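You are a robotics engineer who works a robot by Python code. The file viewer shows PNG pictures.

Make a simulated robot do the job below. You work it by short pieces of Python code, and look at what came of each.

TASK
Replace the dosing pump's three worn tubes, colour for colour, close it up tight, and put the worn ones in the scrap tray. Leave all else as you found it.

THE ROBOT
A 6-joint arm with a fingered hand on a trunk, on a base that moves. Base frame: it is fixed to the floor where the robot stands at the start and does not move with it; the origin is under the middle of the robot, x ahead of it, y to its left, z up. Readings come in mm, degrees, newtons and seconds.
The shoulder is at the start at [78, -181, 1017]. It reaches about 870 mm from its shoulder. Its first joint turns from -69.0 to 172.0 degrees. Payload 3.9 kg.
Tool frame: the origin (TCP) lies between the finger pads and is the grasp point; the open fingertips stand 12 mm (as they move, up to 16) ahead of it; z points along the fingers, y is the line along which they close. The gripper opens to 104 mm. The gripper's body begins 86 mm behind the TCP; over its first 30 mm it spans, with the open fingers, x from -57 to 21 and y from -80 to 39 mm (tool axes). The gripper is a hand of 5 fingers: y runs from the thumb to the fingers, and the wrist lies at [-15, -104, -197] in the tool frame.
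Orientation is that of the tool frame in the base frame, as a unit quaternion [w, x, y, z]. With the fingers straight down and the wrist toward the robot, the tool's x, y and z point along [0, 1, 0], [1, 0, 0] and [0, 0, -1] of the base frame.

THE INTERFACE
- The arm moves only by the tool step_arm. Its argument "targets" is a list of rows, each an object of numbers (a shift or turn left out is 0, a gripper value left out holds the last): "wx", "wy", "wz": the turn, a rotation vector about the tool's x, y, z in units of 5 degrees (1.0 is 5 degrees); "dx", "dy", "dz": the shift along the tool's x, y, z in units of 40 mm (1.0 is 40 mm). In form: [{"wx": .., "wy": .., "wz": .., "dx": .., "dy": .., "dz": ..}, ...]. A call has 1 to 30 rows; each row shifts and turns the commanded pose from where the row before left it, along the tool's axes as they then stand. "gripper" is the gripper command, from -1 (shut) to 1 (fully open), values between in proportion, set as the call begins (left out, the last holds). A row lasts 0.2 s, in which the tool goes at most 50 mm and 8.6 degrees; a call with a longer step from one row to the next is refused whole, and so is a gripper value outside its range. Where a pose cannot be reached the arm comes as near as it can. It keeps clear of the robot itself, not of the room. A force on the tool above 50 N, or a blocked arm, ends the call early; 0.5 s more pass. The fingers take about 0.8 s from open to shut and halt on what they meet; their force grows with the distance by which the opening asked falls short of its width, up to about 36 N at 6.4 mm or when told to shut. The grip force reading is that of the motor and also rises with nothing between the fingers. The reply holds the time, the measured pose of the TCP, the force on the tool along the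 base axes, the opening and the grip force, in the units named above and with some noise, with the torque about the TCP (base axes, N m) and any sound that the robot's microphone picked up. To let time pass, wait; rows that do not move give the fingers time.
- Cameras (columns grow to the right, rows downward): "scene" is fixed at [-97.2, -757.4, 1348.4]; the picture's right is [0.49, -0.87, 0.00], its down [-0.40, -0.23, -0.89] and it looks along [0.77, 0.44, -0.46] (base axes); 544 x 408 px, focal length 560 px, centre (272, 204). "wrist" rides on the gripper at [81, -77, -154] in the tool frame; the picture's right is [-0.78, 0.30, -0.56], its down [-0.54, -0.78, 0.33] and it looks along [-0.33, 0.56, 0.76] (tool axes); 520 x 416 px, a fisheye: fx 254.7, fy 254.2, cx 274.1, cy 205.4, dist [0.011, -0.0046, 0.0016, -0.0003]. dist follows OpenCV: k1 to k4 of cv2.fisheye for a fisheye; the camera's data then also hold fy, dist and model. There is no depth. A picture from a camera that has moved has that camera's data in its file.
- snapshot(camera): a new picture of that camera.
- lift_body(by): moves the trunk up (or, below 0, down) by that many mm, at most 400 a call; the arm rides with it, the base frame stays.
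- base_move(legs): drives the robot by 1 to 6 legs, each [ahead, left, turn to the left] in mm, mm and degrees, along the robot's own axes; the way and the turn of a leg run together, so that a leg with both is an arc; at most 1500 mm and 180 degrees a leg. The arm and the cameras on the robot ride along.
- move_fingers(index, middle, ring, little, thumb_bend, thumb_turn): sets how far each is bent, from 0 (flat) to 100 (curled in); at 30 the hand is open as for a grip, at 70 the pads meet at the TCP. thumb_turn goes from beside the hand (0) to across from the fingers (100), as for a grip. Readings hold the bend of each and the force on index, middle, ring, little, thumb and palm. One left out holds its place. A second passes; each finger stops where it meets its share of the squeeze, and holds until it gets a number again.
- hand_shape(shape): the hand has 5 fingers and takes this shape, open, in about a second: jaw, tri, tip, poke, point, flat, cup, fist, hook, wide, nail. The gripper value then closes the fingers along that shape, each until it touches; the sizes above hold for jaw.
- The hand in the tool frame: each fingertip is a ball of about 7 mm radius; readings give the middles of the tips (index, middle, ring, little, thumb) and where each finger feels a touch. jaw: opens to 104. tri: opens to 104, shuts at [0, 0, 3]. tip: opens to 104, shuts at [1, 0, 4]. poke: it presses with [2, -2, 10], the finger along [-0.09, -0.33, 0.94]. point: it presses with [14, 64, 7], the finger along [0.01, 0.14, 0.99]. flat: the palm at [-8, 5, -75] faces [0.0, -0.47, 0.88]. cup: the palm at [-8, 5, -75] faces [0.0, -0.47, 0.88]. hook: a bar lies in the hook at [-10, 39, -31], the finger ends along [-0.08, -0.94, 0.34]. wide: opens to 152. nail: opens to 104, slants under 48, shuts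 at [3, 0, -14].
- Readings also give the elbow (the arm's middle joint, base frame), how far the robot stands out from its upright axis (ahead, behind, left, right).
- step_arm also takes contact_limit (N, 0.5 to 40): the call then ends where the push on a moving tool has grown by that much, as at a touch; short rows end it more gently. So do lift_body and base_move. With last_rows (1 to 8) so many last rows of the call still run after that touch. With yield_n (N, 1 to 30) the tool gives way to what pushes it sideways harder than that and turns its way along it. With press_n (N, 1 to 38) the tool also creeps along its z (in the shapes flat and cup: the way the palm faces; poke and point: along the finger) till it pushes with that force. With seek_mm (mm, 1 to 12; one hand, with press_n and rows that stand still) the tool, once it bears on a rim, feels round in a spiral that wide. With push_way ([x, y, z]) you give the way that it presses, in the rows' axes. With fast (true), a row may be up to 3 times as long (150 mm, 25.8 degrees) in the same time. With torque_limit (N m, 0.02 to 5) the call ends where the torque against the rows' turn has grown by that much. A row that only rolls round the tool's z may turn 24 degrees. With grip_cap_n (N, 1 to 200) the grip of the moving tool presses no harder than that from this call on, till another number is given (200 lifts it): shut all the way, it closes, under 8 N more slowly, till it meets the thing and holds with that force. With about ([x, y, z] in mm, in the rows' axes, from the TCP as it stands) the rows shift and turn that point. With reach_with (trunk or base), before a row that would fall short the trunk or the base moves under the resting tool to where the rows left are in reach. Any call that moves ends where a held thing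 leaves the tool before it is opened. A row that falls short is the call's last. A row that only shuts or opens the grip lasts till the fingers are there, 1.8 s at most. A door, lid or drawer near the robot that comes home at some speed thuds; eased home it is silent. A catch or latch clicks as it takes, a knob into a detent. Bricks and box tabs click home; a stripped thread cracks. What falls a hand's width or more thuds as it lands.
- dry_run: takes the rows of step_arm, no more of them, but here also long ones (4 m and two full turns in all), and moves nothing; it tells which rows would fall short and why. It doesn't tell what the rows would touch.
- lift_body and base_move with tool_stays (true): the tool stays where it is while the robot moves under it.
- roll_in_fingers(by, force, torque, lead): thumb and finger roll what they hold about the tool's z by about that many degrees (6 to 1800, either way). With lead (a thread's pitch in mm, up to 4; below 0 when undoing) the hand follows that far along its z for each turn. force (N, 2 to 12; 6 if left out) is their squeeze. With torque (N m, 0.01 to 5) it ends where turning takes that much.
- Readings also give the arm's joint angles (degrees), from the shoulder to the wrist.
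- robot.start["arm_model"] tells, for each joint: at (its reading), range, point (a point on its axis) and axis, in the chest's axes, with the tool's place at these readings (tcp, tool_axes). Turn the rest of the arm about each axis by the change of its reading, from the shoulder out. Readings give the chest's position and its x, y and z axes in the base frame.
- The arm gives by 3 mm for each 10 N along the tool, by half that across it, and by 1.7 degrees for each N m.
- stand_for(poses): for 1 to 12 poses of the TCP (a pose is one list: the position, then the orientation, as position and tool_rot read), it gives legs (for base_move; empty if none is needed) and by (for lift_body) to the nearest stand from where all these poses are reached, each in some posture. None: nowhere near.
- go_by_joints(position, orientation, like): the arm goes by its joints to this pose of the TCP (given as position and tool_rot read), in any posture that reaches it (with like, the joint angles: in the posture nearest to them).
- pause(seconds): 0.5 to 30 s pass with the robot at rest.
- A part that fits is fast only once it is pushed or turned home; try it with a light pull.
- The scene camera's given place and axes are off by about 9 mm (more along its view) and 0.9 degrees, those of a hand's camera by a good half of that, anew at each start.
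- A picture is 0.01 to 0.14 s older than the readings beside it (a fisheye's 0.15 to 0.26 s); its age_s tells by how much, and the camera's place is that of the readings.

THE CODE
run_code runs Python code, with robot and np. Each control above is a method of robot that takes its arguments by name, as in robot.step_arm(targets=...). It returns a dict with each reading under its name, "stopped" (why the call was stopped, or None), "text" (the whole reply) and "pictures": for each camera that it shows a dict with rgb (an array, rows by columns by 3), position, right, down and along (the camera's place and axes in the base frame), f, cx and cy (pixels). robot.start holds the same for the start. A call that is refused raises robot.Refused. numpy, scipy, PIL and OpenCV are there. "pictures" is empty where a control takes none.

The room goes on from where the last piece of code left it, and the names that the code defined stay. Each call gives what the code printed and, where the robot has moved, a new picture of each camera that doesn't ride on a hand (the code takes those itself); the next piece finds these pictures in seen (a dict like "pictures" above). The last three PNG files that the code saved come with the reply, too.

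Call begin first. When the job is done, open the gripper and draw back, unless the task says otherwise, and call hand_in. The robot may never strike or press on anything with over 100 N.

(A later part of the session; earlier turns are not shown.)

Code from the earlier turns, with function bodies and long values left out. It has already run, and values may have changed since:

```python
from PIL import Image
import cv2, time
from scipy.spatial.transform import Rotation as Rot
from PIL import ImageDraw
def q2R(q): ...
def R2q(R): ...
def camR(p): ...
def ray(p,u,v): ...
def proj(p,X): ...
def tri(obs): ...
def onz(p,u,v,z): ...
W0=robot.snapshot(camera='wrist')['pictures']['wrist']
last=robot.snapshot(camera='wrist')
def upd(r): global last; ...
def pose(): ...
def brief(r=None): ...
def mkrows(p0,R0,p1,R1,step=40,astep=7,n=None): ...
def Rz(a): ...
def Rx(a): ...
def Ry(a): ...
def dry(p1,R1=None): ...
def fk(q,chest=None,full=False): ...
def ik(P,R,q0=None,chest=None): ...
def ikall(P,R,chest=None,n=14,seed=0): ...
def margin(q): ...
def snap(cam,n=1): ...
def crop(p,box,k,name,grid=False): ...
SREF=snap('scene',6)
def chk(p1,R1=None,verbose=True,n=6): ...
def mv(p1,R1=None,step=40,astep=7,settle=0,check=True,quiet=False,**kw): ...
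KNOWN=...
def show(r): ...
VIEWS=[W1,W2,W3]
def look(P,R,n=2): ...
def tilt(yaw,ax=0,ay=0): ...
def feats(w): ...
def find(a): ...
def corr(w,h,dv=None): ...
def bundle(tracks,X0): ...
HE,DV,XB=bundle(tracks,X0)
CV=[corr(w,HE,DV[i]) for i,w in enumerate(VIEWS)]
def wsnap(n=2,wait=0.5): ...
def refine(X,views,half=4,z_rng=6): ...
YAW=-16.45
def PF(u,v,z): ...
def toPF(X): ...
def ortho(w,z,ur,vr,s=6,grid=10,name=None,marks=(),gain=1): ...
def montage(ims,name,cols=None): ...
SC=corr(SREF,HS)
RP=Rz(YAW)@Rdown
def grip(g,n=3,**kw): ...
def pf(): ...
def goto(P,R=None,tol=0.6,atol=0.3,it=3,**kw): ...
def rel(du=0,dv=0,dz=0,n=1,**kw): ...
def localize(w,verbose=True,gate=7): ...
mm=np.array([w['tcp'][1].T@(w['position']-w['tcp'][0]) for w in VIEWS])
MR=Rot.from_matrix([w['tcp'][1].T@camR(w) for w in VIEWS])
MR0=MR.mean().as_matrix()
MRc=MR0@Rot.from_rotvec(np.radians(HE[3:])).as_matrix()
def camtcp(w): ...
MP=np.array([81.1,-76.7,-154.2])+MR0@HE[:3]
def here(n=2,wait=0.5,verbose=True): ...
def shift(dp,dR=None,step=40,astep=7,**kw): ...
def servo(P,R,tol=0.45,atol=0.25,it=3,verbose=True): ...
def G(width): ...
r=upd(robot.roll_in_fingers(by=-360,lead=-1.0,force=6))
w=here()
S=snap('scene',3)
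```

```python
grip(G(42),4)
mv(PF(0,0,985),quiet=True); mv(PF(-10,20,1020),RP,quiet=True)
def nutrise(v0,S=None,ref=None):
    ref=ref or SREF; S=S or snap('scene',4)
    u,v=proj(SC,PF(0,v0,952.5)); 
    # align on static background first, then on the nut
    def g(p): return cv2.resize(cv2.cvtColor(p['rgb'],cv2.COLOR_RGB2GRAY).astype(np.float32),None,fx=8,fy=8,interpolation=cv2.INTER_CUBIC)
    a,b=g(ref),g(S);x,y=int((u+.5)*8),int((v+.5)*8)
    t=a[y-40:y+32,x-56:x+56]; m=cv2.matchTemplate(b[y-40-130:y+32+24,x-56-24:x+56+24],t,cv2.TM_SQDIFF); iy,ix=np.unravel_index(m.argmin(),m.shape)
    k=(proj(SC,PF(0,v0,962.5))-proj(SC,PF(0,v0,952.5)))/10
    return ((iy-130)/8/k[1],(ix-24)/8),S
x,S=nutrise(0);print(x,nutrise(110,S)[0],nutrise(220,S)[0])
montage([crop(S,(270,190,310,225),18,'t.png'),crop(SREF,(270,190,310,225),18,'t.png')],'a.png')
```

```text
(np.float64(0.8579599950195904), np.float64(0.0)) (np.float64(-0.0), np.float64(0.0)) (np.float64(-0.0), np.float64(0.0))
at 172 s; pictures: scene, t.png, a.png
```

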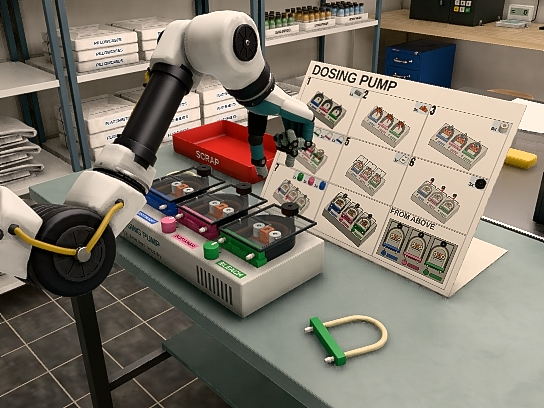

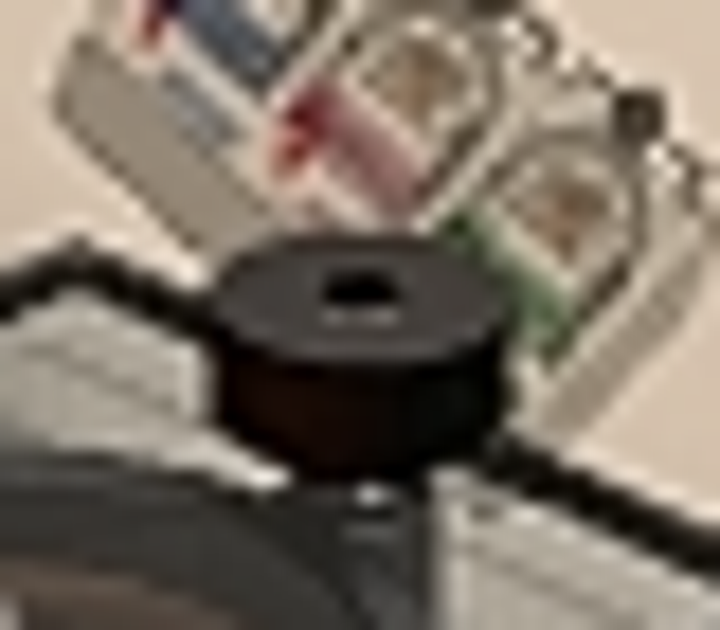

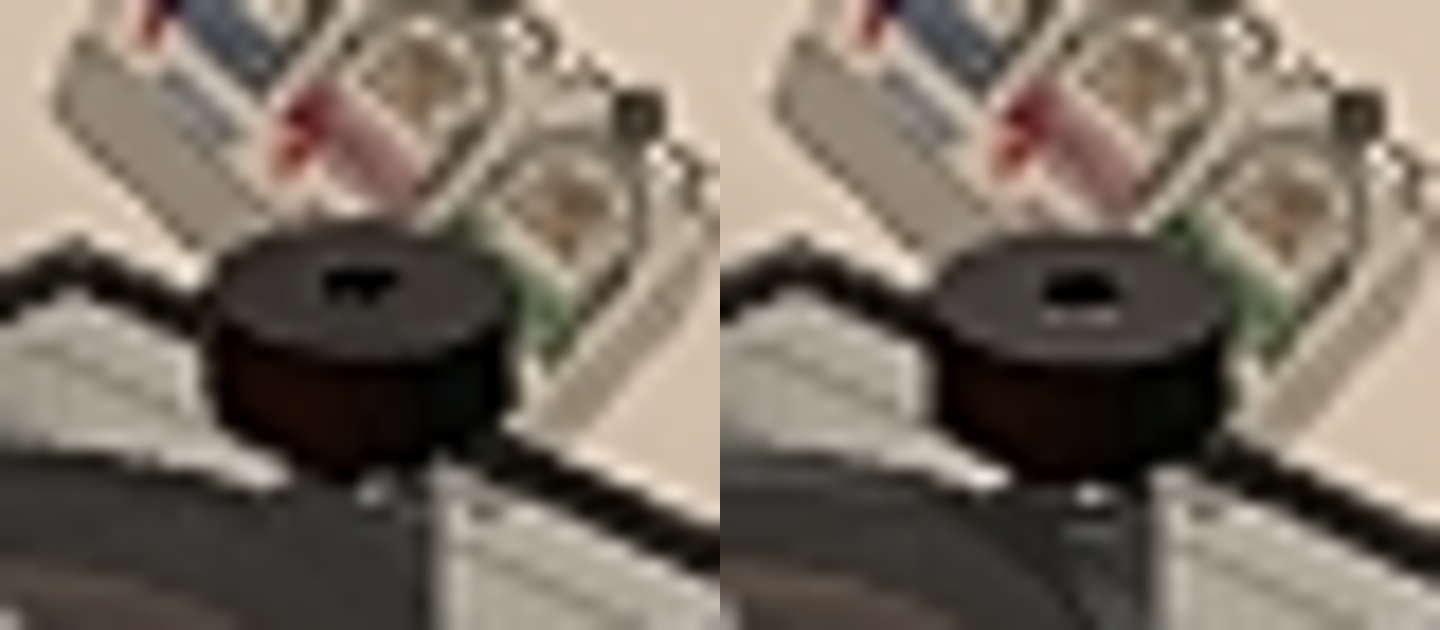

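```python
def crop(p,box,k,name=None,grid=False,gain=1):
    a=p['rgb']
    if gain!=1: a=(255*(a/255.)**(1/gain)).astype(np.uint8)
    im=Image.fromarray(a).crop(box); im=im.resize((im.width*k,im.height*k),Image.BICUBIC)
    if grid:
        d=ImageDraw.Draw(im)
        for u in range((box[0]//grid+1)*grid,box[2],grid):
            x=(u-box[0]+.5)*k; d.line([x,0,x,8],fill=(255,255,0)); d.text((x+2,8),str(u),fill=(255,255,0))
        for v in range((box[1]//grid+1)*grid,box[3],grid):
            y=(v-box[1]+.5)*k; d.line([0,y,8,y],fill=(255,255,0)); d.text((10,y-5),str(v),fill=(255,255,0))
    if name: im.save(name)
    return im
def extras(r): return [l for l in r['text'].split('\n') if l.split(':')[0] not in KNOWN]
mv(PF(0.5,0,975),RP,quiet=True)
servo(PF(0.5,0,970),RP)
shift(np.array([0,0,-17.]),step=4,contact_limit=3)
servo(PF(0.5,0,953),RP)
t0=time.time()
r=upd(robot.roll_in_fingers(by=-1080,lead=-1.0,force=6)); brief(); print(extras(r),time.time()-t0)
w=here(); crop(w,(200,170,340,310),6,'a.png',gain=1.5)
```

```text
servo [  0.14   0.36 969.85] [0.43 0.09 0.11]
servo [  0.3   -0.7  952.94] [-0.22  0.2   0.11]
t 245.3 pos [592.6, -393.5, 955.5] F [-0.7, 0.2, -0.3] T [0.02, -0.02, -0.01] w 30.6 ff [0.1, 0.1, 0.1, 0.0, 0.2, 0.1] stop None
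['fingers rolled: -540.0', 'strokes: 6'] 127.32732272148132
seen [ -1.88   1.32 955.44] [-0.44 -0.11 60.6 ] read [ -0.98   0.86 955.4 ] meanF [0.09, -0.31, 0.0]
at 246 s; pictures: scene, a.png
```

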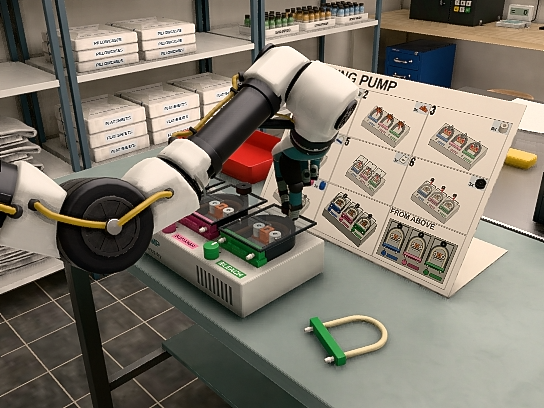

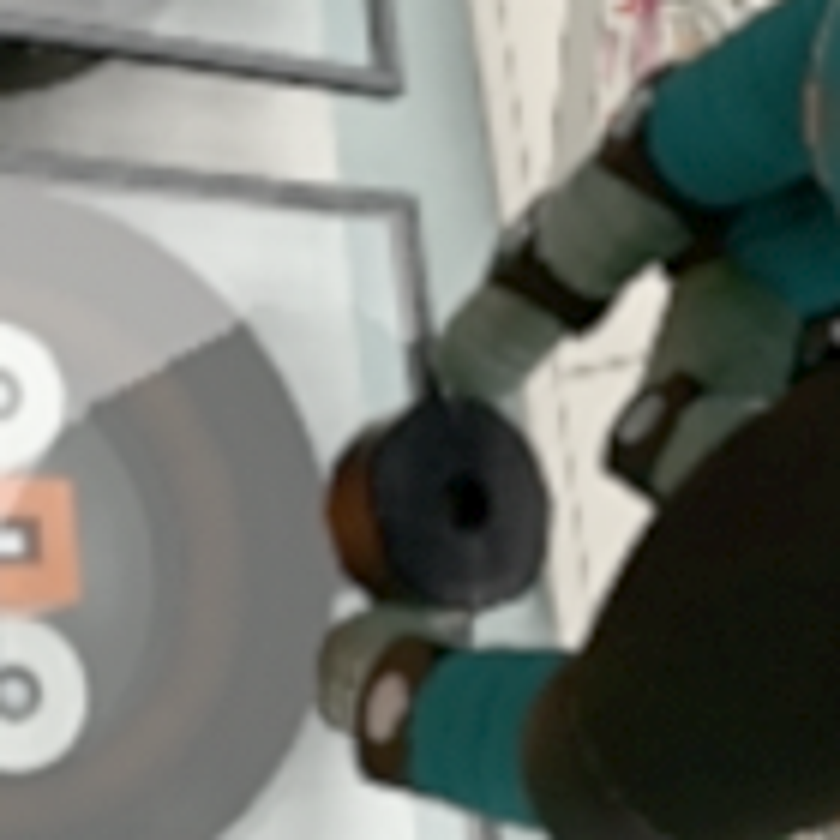

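```python
def recentre(v0,z,u0=0.3):
    grip(G(40),2)
    P,R=pose(); mv(P,RP,astep=12,quiet=True,check=False)
    return servo(PF(u0,v0,z),RP)
recentre(0,954.5)
S=snap('scene',4); crop(S,(260,175,320,225),14,'b.png'); print(nutrise(0,S)[0])
r=upd(robot.roll_in_fingers(by=-540,lead=-1.0,force=6)); brief(); print(extras(r))
w=here(); crop(w,(200,170,340,310),6,'a.png',gain=1.5)
```

```text
servo [  0.16  -0.39 953.77] [-0.19  0.15 -0.19]
(np.float64(2.144899987548976), np.float64(-0.125))
t 316.5 pos [593.1, -393.3, 956.8] F [0.4, 0.1, 0.8] T [-0.01, -0.02, 0.05] w 30.0 ff [0.0, 0.0, 0.0, 0.0, 0.1, 0.0] stop None
['fingers rolled: -540.0', 'strokes: 6']
seen [ -0.69   1.64 956.53] [ 0.32  0.38 60.4 ] read [ -0.59   1.29 956.8 ] meanF [-0.22, 0.06, -0.18]
at 317 s; pictures: scene, b.png, a.png
```

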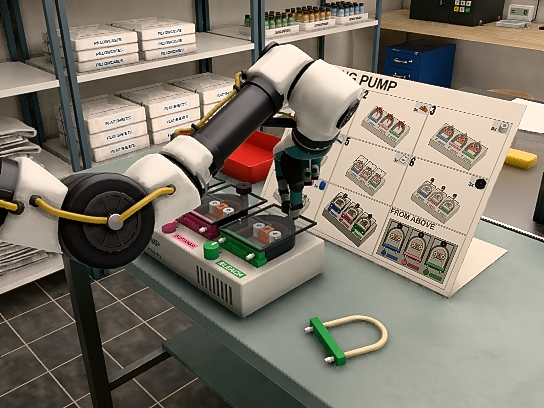

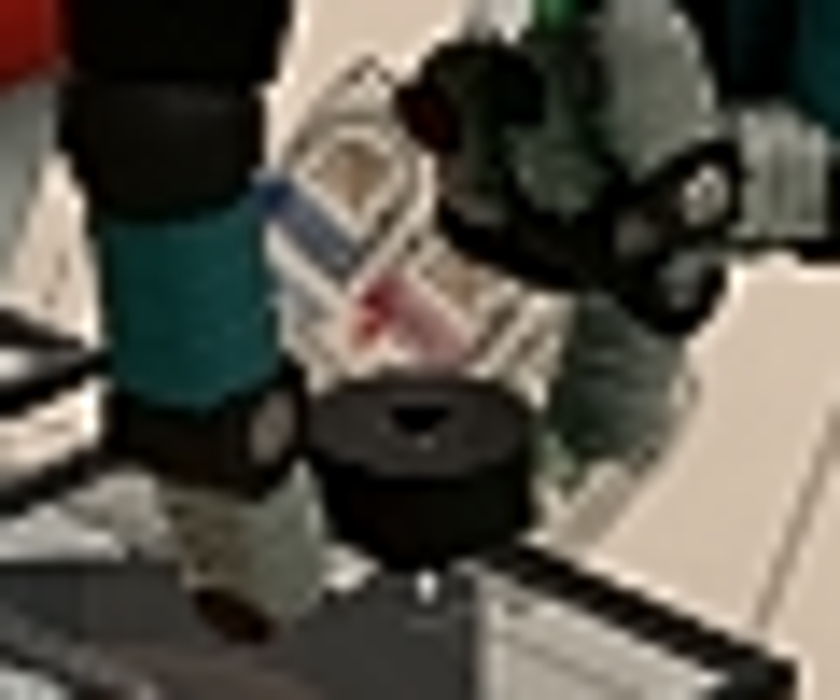

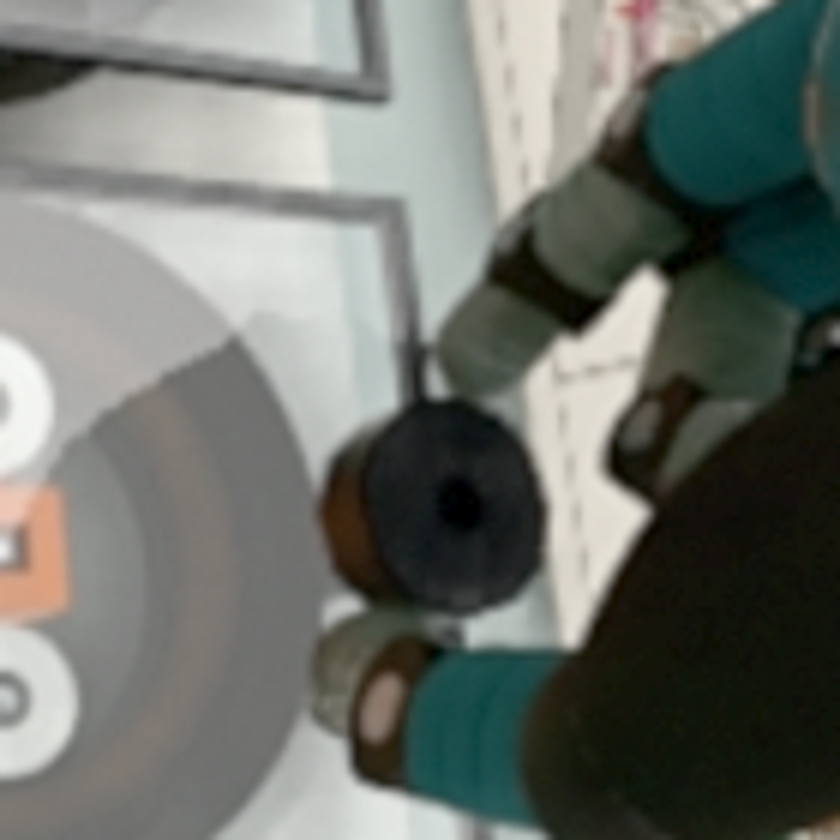

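```python
def undo_once(v0,zguess,zbase=952.5):
    recentre(v0,zguess)
    S=snap('scene',4); x=nutrise(v0,S)[0]; print('rise',x)
    r=upd(robot.roll_in_fingers(by=-540,lead=-0.9,force=6)); brief(); ex=extras(r); print(ex)
    return x,r,ex
z=955.8
for i in range(2):
    x,r,ex=undo_once(0,z); z=952.3+x[0]+1.3
    if len(ex)!=2 or r['stopped'] or 'fingers rolled: -540.0' not in ex: break
w=here(); crop(w,(200,170,340,310),6,'a.png',gain=1.5)
```

```text
servo [  0.52  -0.22 955.76] [ 0.13 -0.   -0.02]
rise (np.float64(3.6463299788332595), np.float64(-0.75))
t 339.9 pos [589.6, -393.1, 961.5] F [-0.2, -0.1, 0.1] T [-0.02, 0.02, -0.01] w 23.6 ff [2.8, 0.0, 0.1, 0.1, 2.8, 0.0] stop it has come off its thread and is still held
['touch: [[0.8, 14.3, 4.4], -, -, -, [-1.5, -12.7, 3.1]]', 'fingers rolled: -180.0', 'strokes: 2', 'stopped: it has come off its thread and is still held']
seen [ -2.77   0.14 962.14] [ 0.3  -0.36 60.13] read [ -4.     0.49 961.4 ] meanF [-0.02, 0.05, -0.36]
at 340 s; pictures: scene, a.png
```

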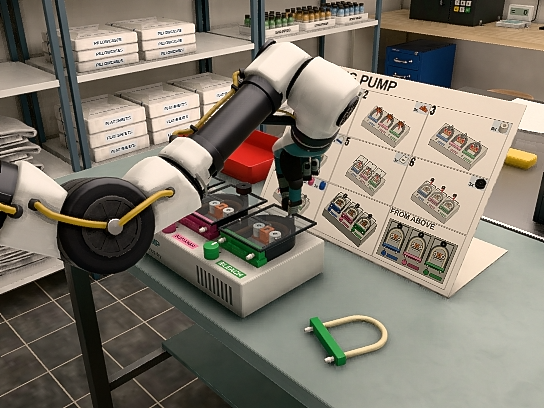

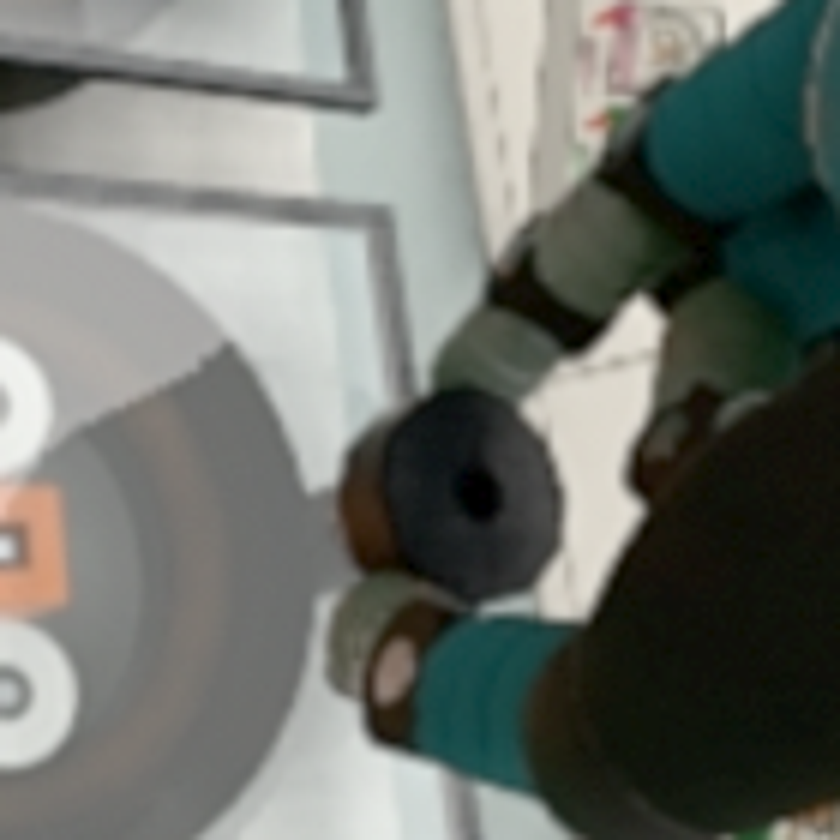

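```python
KNOWN.add('touch')
shift(np.array([0,0,25.]),step=4); brief()
mv(PF(-5,0,1005),RP,quiet=True); brief()
w=here(); crop(w,(200,170,340,310),6,'a.png',gain=1.5)
S=snap('scene',3);crop(S,(250,140,330,225),10,'b.png')
montage([ortho(CV[1],850,(-260,140),(-480,-20),1.6,grid=20),ortho(SC,850,(-260,140),(-480,-20),1.6,grid=20),ortho(corr(dict(W0),HE),850,(-260,140),(-480,-20),1.6,grid=20),ortho(CV[8],850,(-260,340),(200,660),1.3,grid=20)],'c.png',2)
```

```text
t 342.1 pos [590.1, -393.3, 987.3] F [-0.3, -0.5, 0.6] T [0.0, -0.02, -0.05] w 22.9 ff [3.2, 0.0, 0.0, 0.1, 3.1, 0.0] stop None
t 344.4 pos [588.8, -393.1, 1005.0] F [-0.5, 0.3, 0.5] T [-0.02, -0.02, 0.01] w 22.9 ff [3.2, 0.0, 0.0, 0.0, 3.1, 0.0] stop None
seen [  -4.79    0.47 1005.2 ] [ 0.02 -0.01  0.59] read [  -4.74    0.16 1004.9 ] meanF [0.35, 0.09, -0.58]
at 345 s; pictures: scene, a.png, b.png, c.png
```

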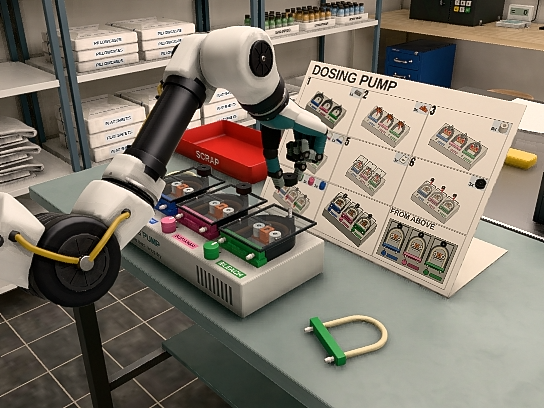

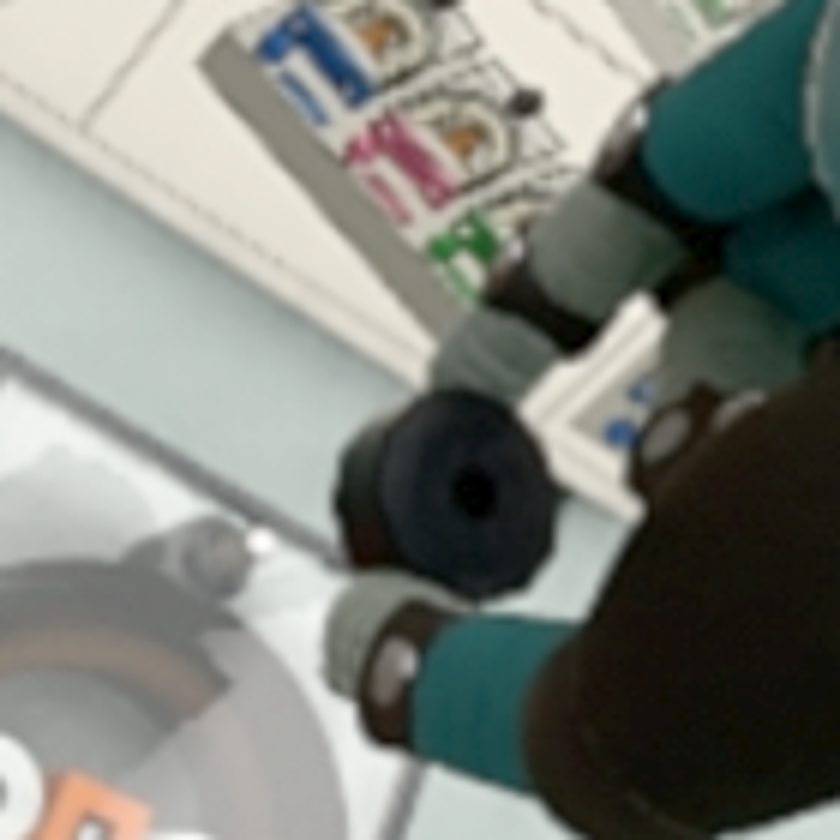

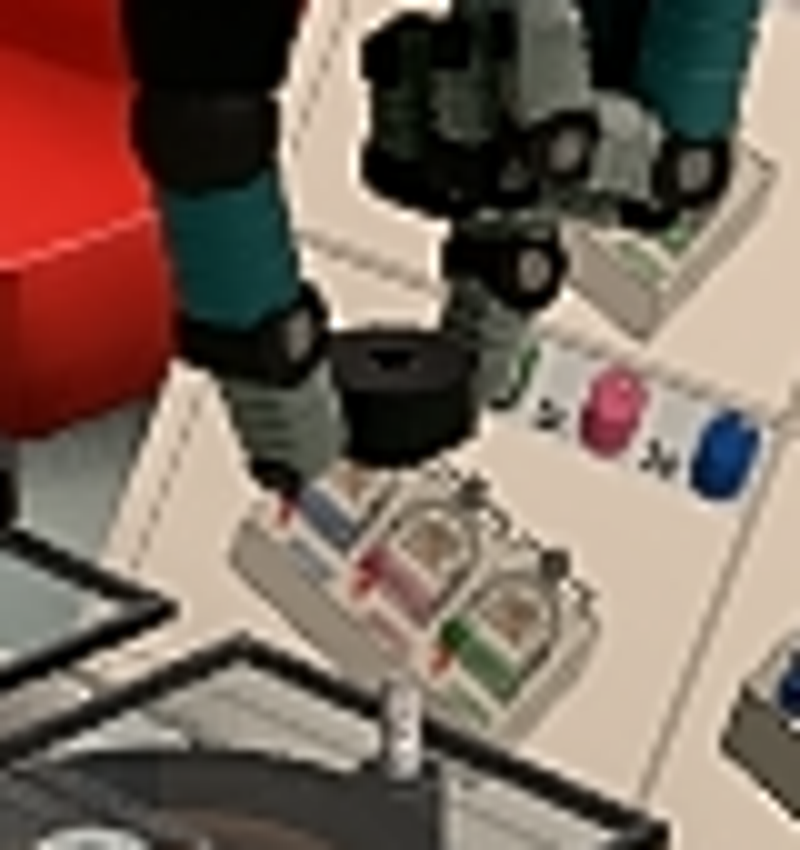

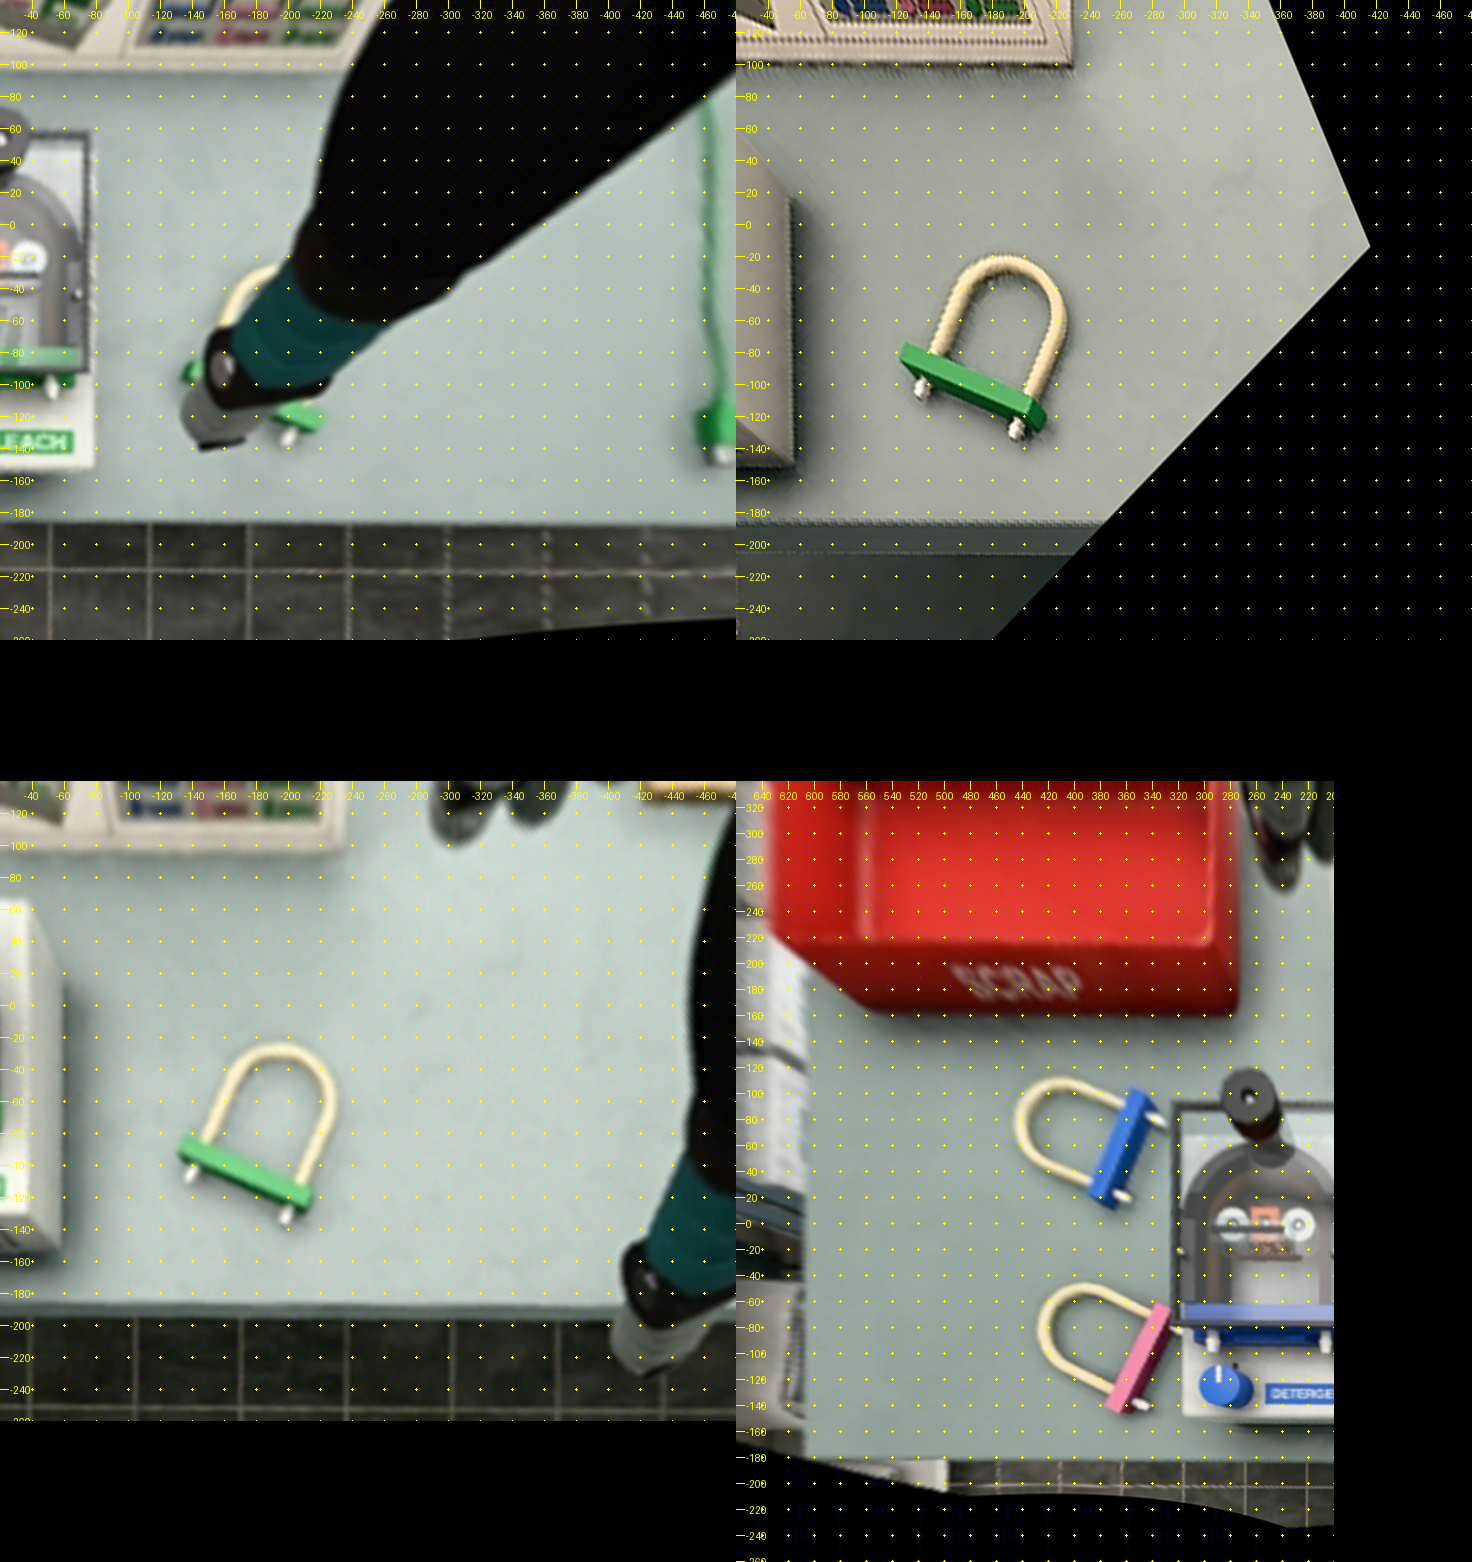

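```python
q=np.array(last['joint angles'])
for P,y in [((0,-125,863),0),((-100,-300,870),0),((-100,-300,960),0),((0,-300,863),0),((0,-300,980),0),((-108,-175,863),-24),((-108,-175,980),-24)]:
    qq,e=ik(PF(*P),Rz(y)@RP,[20,45,0,90,30,-70,20]); print(P,qq.round(0),round(e,1),round(margin(qq)),toPF(fk(qq,full=True)[2][3]).round(0))
mv(PF(0,-125,1000),RP,quiet=True)
mv(PF(0,-125,885),RP,step=25)
w=here()
r=shift(np.array([0,0,-30.]),step=1.5,contact_limit=1.5); brief()
w=here(); crop(w,(200,170,340,310),6,'a.png',gain=1.5); print(last['fingertips'],last.get('touch'))
S=snap('scene',3);u,v=proj(SC,PF(0,-125,860)).astype(int);crop(S,(u-35,v-40,u+35,v+20),12,'b.png')
```

```text
(0, -125, 863) [ 30.  34.   0.  69.  27. -64.   5.] 0.0 51 [-412.  -90. 1027.]
(-100, -300, 870) [ -2.  67.   0.  76.  65. -44.   5.] 0.0 64 [-507. -243. 1124.]
(-100, -300, 960) [-17.  89.   0.  82.  84. -36.  13.] 9.6 49 [-494. -267. 1242.]
(0, -300, 863) [ 57.  44.   0.  19.  43. -50. -34.] 5.5 17 [-346. -121. 1145.]
(0, -300, 980) [ 50.  51.   0.  46.  43. -69. -18.] 0.0 44 [-372. -153. 1139.]
(-108, -175, 863) [  1.  48.   0.  97.  20. -68.  50.] 0.0 47 [-519. -185. 1033.]
(-108, -175, 980) [ -2.  70.   0. 109.  37. -74.  62.] 0.0 35 [-504. -249. 1140.]
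t 348.1 pos [557.7, -513.7, 886.0] F [0.5, -0.3, -0.6] T [-0.01, 0.01, 0.01] w 22.8 ff [3.1, 0.0, 0.0, 0.0, 3.0, 0.0] stop None
seen [   0.24 -122.44  885.6 ] [-0.11  0.02  0.19] read [  -0.32 -124.28  885.9 ] meanF [-0.19, 0.03, -0.24]
  >> ["stopped in row 17: the force on the tool changed by as much as was asked; the commanded pose now lies on the row's line, as far along as the tool got"]
t 352.6 pos [557.8, -513.5, 863.0] F [0.4, -0.4, 0.3] T [0.03, 0.05, -0.01] w 24.4 ff [3.9, 0.0, 0.0, 0.0, 4.9, 0.0] stop stopped in row 17: the force on the tool changed by as much as was asked; the commanded pose now lies on the row's line, as far along as the tool got
seen [   0.42 -123.51  862.86] [-0.14  0.13  0.14] read [  -0.54 -124.24  863.  ] meanF [0.51, 0.24, 0.95]
[[-0.5, 18.5, 3.3], [-7.9, -2.5, -54.7], [-24.9, -6.3, -62.0], [-37.4, -6.4, -67.8], [-0.1, -18.8, 2.7]] [[0.4, 12.8, 3.1], None, None, None, [0.1, -15.3, 5.6]]
at 353 s; pictures: scene, a.png, b.png
```

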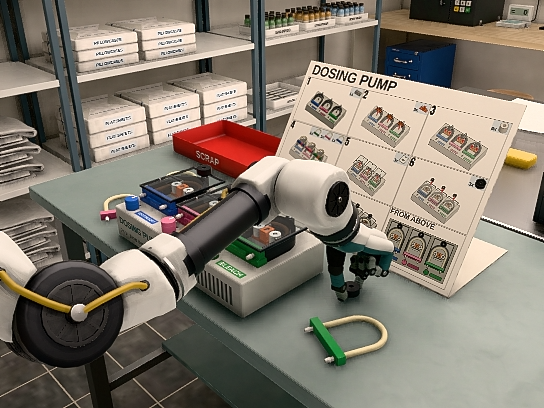

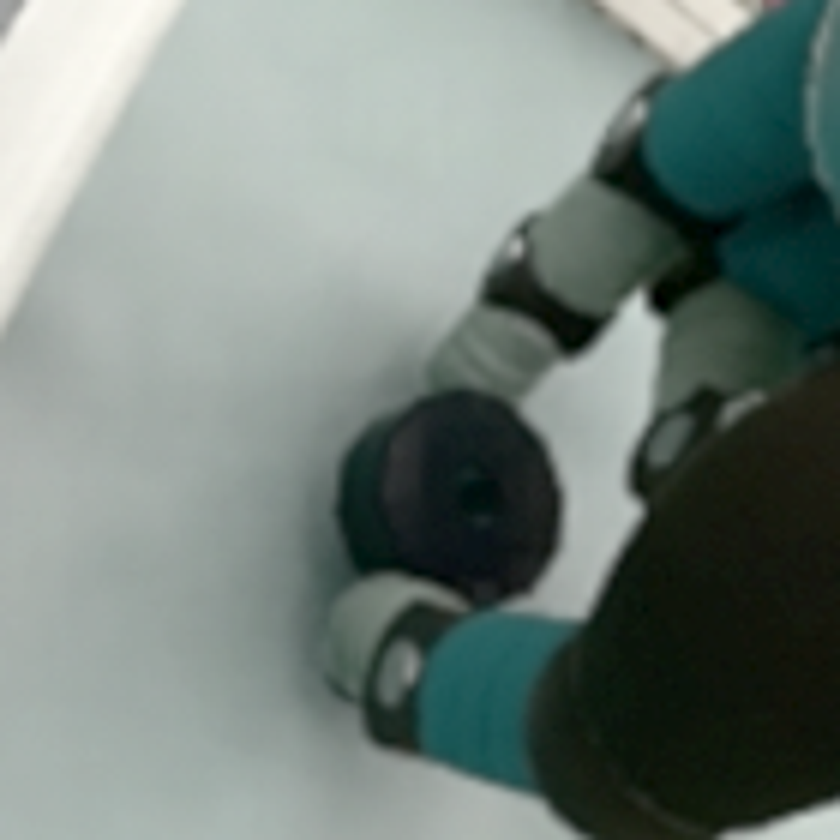

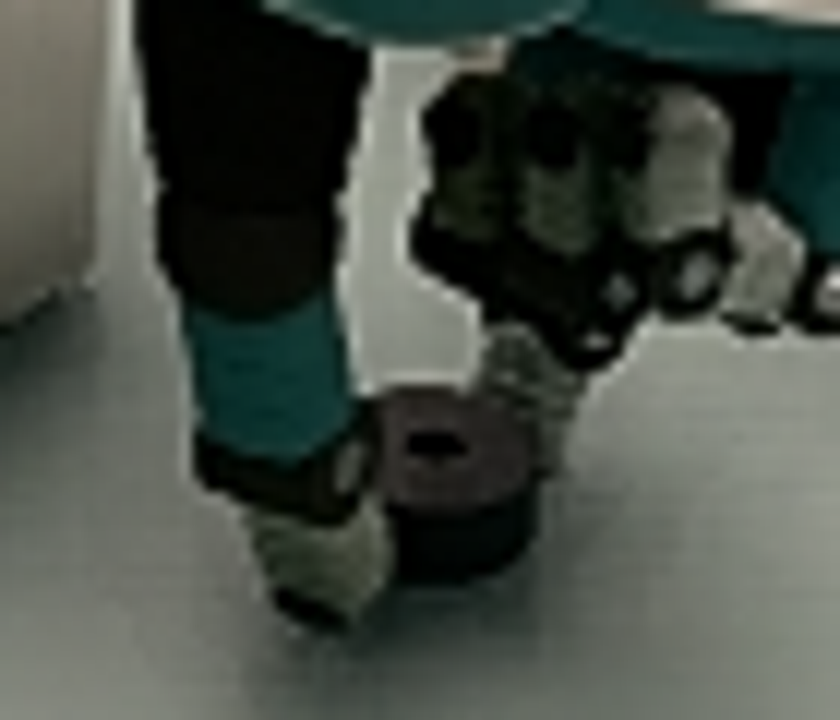

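```python
grip(G(40),3)
shift(np.array([0,0,30.]),step=8)
w=here(); NUTPARK=w
mv(PF(-10,-125,1000),RP,quiet=True)
upd(robot.hand_shape(shape='tri')); grip(G(24),4,grip_cap_n=10)
mv(PF(-66,0,1000),RP,quiet=True)
w1=here()
mv(PF(-66,0,975),RP,quiet=True)
w=servo(PF(-66,0,972),RP); print(last['fingertips'])
montage([ortho(NUTPARK,863.5,(-30,30),(-155,-95),8),ortho(w1,953.5,(-96,-36),(-30,30),8),ortho(w,953.5,(-96,-36),(-30,30),8)],'a.png')
montage([ortho(w1,939,(-130,30),(-60,60),5),ortho(w,939,(-130,30),(-60,60),5)],'b.png')
```

```text
seen [   1.31 -123.62  892.82] [-0.17  0.05  0.21] read [   1.1  -125.21  892.2 ] meanF [-0.23, 0.29, -0.18]
seen [ -64.85    2.75 1000.42] [-0.09  0.04 -0.42] read [ -65.08    2.16 1000.6 ] meanF [-0.03, 0.25, -0.12]
servo [-65.76  -0.3  971.76] [-0.04  0.1   0.08]
[[7.9, 18.8, 4.0], [-8.5, 19.8, 3.8], [-25.1, -6.8, -54.3], [-36.2, -8.1, -62.4], [0.0, -20.4, 2.7]]
at 366 s; pictures: scene, a.png, b.png
```

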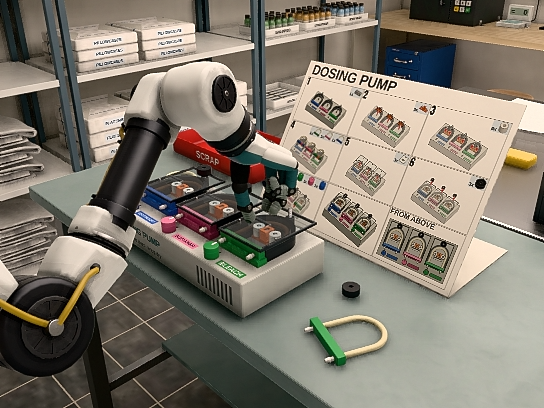

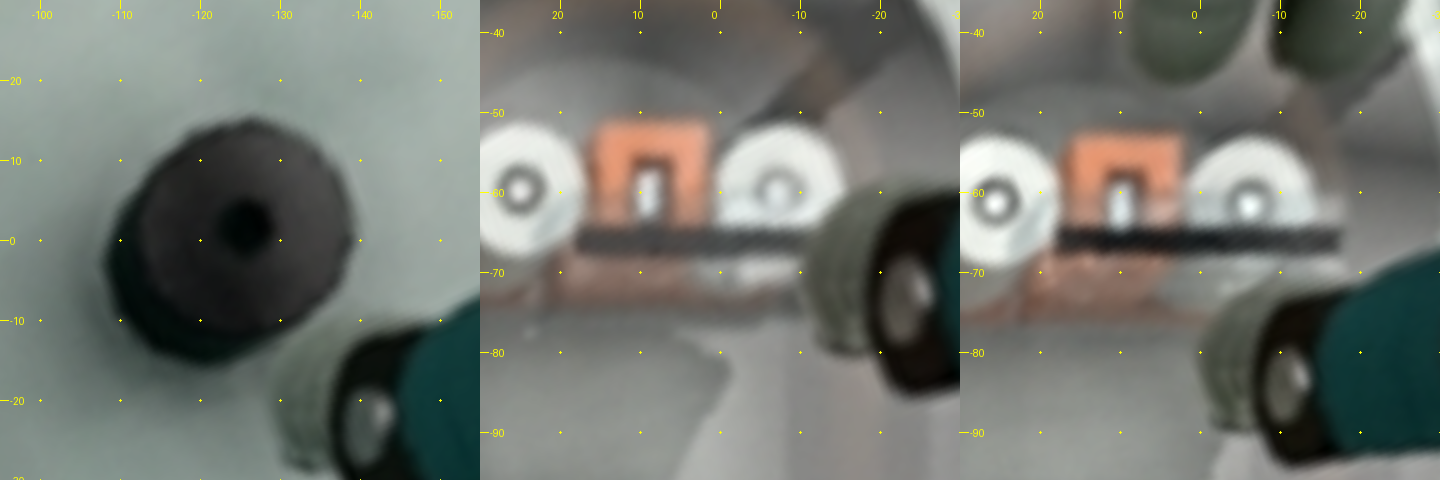

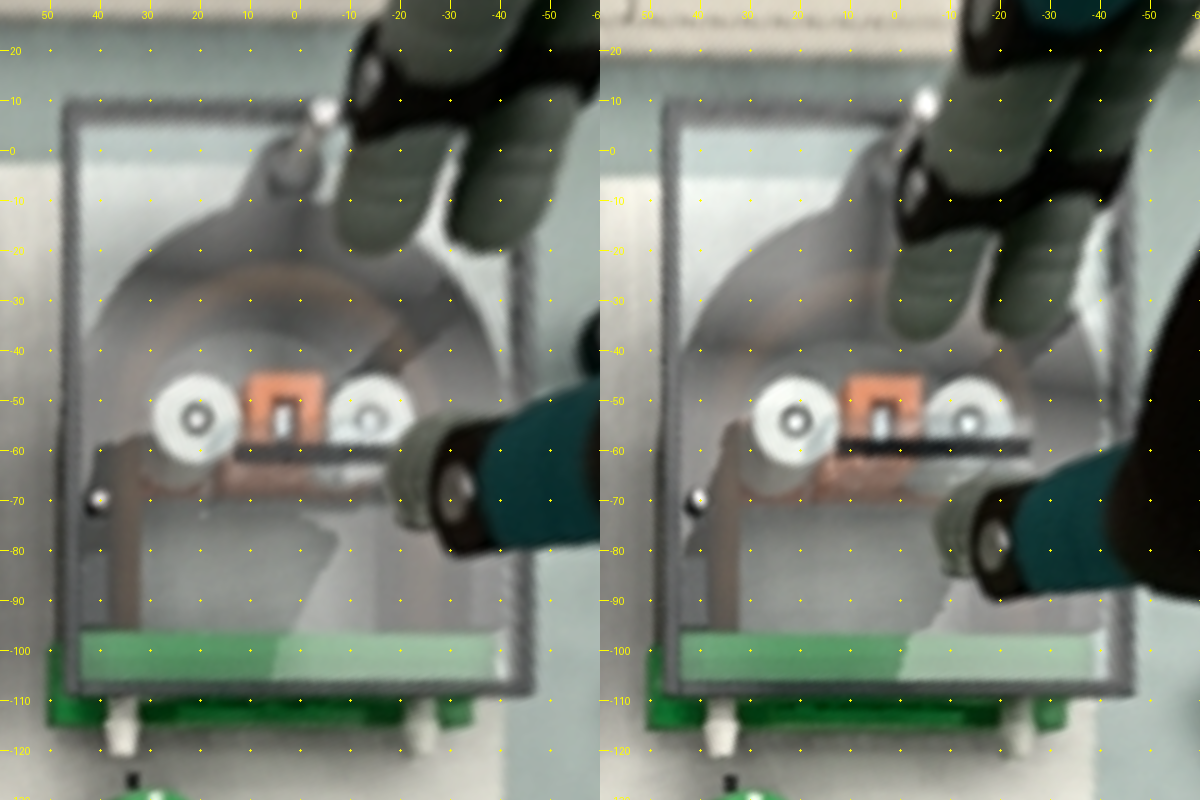

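```python
grip(G(16),3)
r=shift(np.array([0,0,-23.]),step=1.5,contact_limit=2); brief()
w=servo(PF(-66,0,952.3),RP)
r=grip(-1,1,grip_cap_n=12); grip(-1,3); brief(); print(last['fingertips'],last.get('touch'),last.get('mean force'))
w=here(); COV0=w
crop(w,(130,150,340,360),5,'a.png',gain=1.2)
S=snap('scene',3);crop(S,(210,170,330,270),9,'b.png')
```

```text
>> ["stopped in row 16: the force on the tool changed by as much as was asked; the commanded pose now lies on the row's line, as far along as the tool got"]
t 371.6 pos [529.5, -376.0, 951.8] F [-0.4, -0.4, 0.3] T [0.01, 0.02, 0.02] w 18.1 ff [0.1, 0.1, 0.0, 0.1, 0.2, 0.0] stop stopped in row 16: the force on the tool changed by as much as was asked; the commanded pose now lies on the row's line, as far along as the tool got
servo [-66.13  -0.62 953.1 ] [ 0.15 -0.48  0.11]
t 376.7 pos [527.9, -376.5, 952.3] F [-0.2, 0.3, 3.5] T [0.05, 0.07, -0.03] w 9.8 ff [5.4, 5.4, 0.0, 0.0, 14.1, 0.0] stop None
[[8.5, 11.9, 4.1], [-9.1, 11.7, 3.4], [-25.1, -4.7, -64.9], [-36.3, -6.6, -69.2], [0.1, -12.8, 3.3]] [[9.4, 8.3, 4.0], [-9.3, 7.0, 4.0], None, None, [0.9, -9.4, 5.0]] [-0.52, 0.74, 2.99]
seen [-66.59  -0.66 952.65] [ 0.1  -0.43  0.11] read [-67.85  -1.16 952.3 ] meanF [-0.42, 0.4, 2.91]
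at 377 s; pictures: scene, a.png, b.png
```

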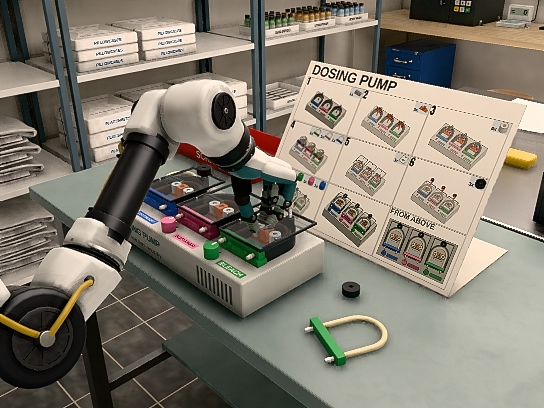

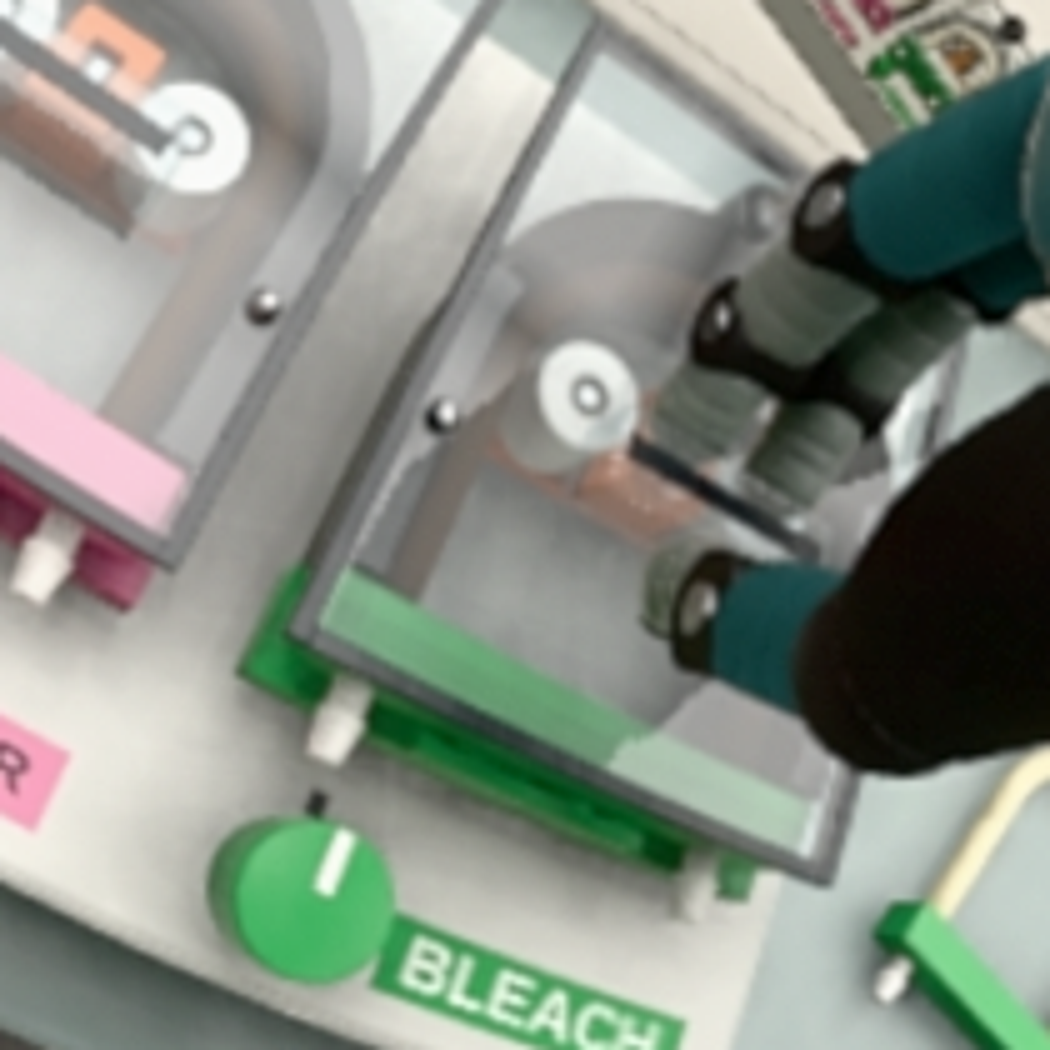

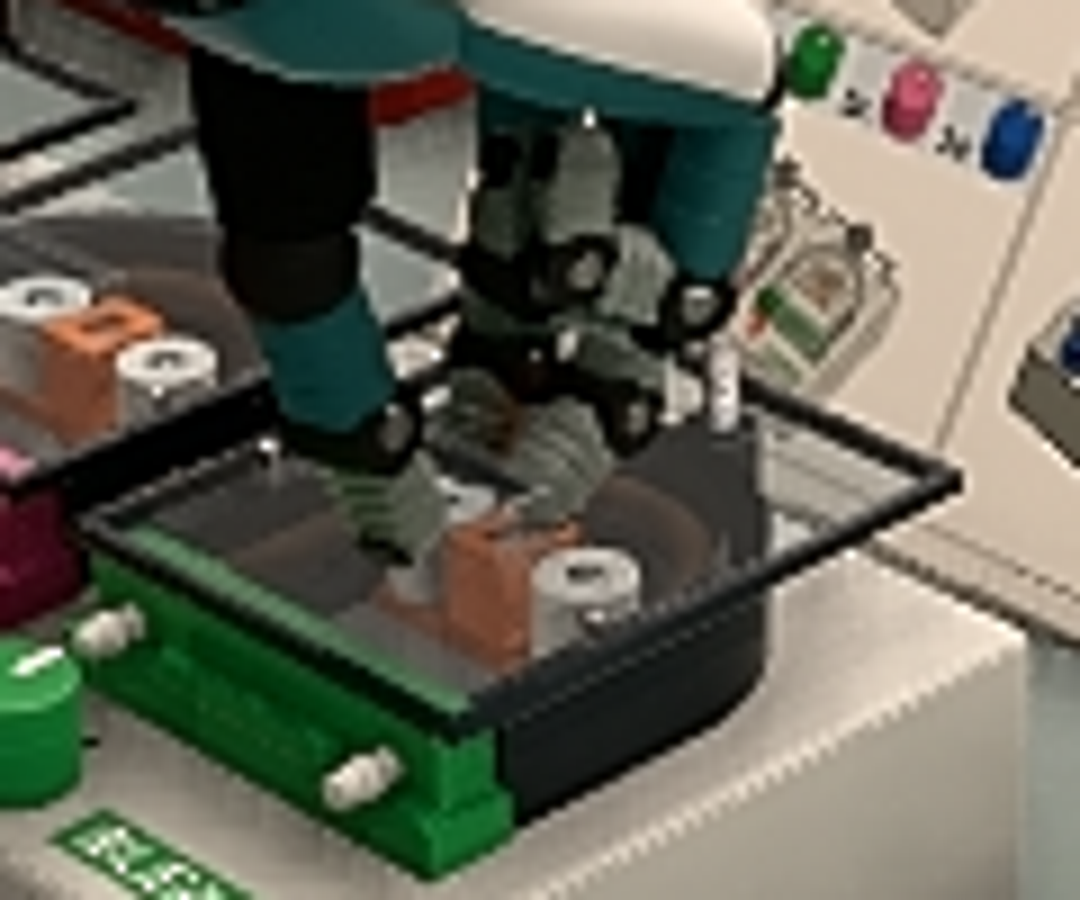

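```python
for i in range(4):
    r=shift(np.array([0,0,2.]),step=1); upd(robot.pause(seconds=0.5)); print(pf()[0],last['mean force'],last['gripper_width'],last['finger forces'])
    if last['mean force'][2]<-6: break
w=here(); crop(w,(130,150,340,360),5,'a.png',gain=1.2)
S=snap('scene',3);crop(S,(210,170,330,270),9,'b.png')
```

```text
[-66.66  -2.37 954.3 ] [-1.03, 0.75, -0.89] 9.8 [5.2, 4.9, 0.0, 0.0, 12.2, 0.0]
[-67.15  -1.06 956.  ] [-0.51, 0.23, -0.68] 9.7 [5.4, 5.3, 0.0, 0.1, 11.9, 0.1]
[-65.68  -0.73 958.3 ] [-0.92, 0.09, -0.83] 9.3 [5.3, 4.7, 0.0, 0.0, 12.6, 0.0]
[-65.49  -1.72 961.1 ] [-0.16, -0.48, -0.3] 8.6 [5.5, 5.1, 0.0, 0.1, 11.4, 0.0]
seen [-65.97  -0.58 960.34] [ 0.07 -0.45  0.08] read [-65.49  -1.72 961.1 ] meanF [0.07, -0.36, -1.06]
at 383 s; pictures: scene, a.png, b.png
```

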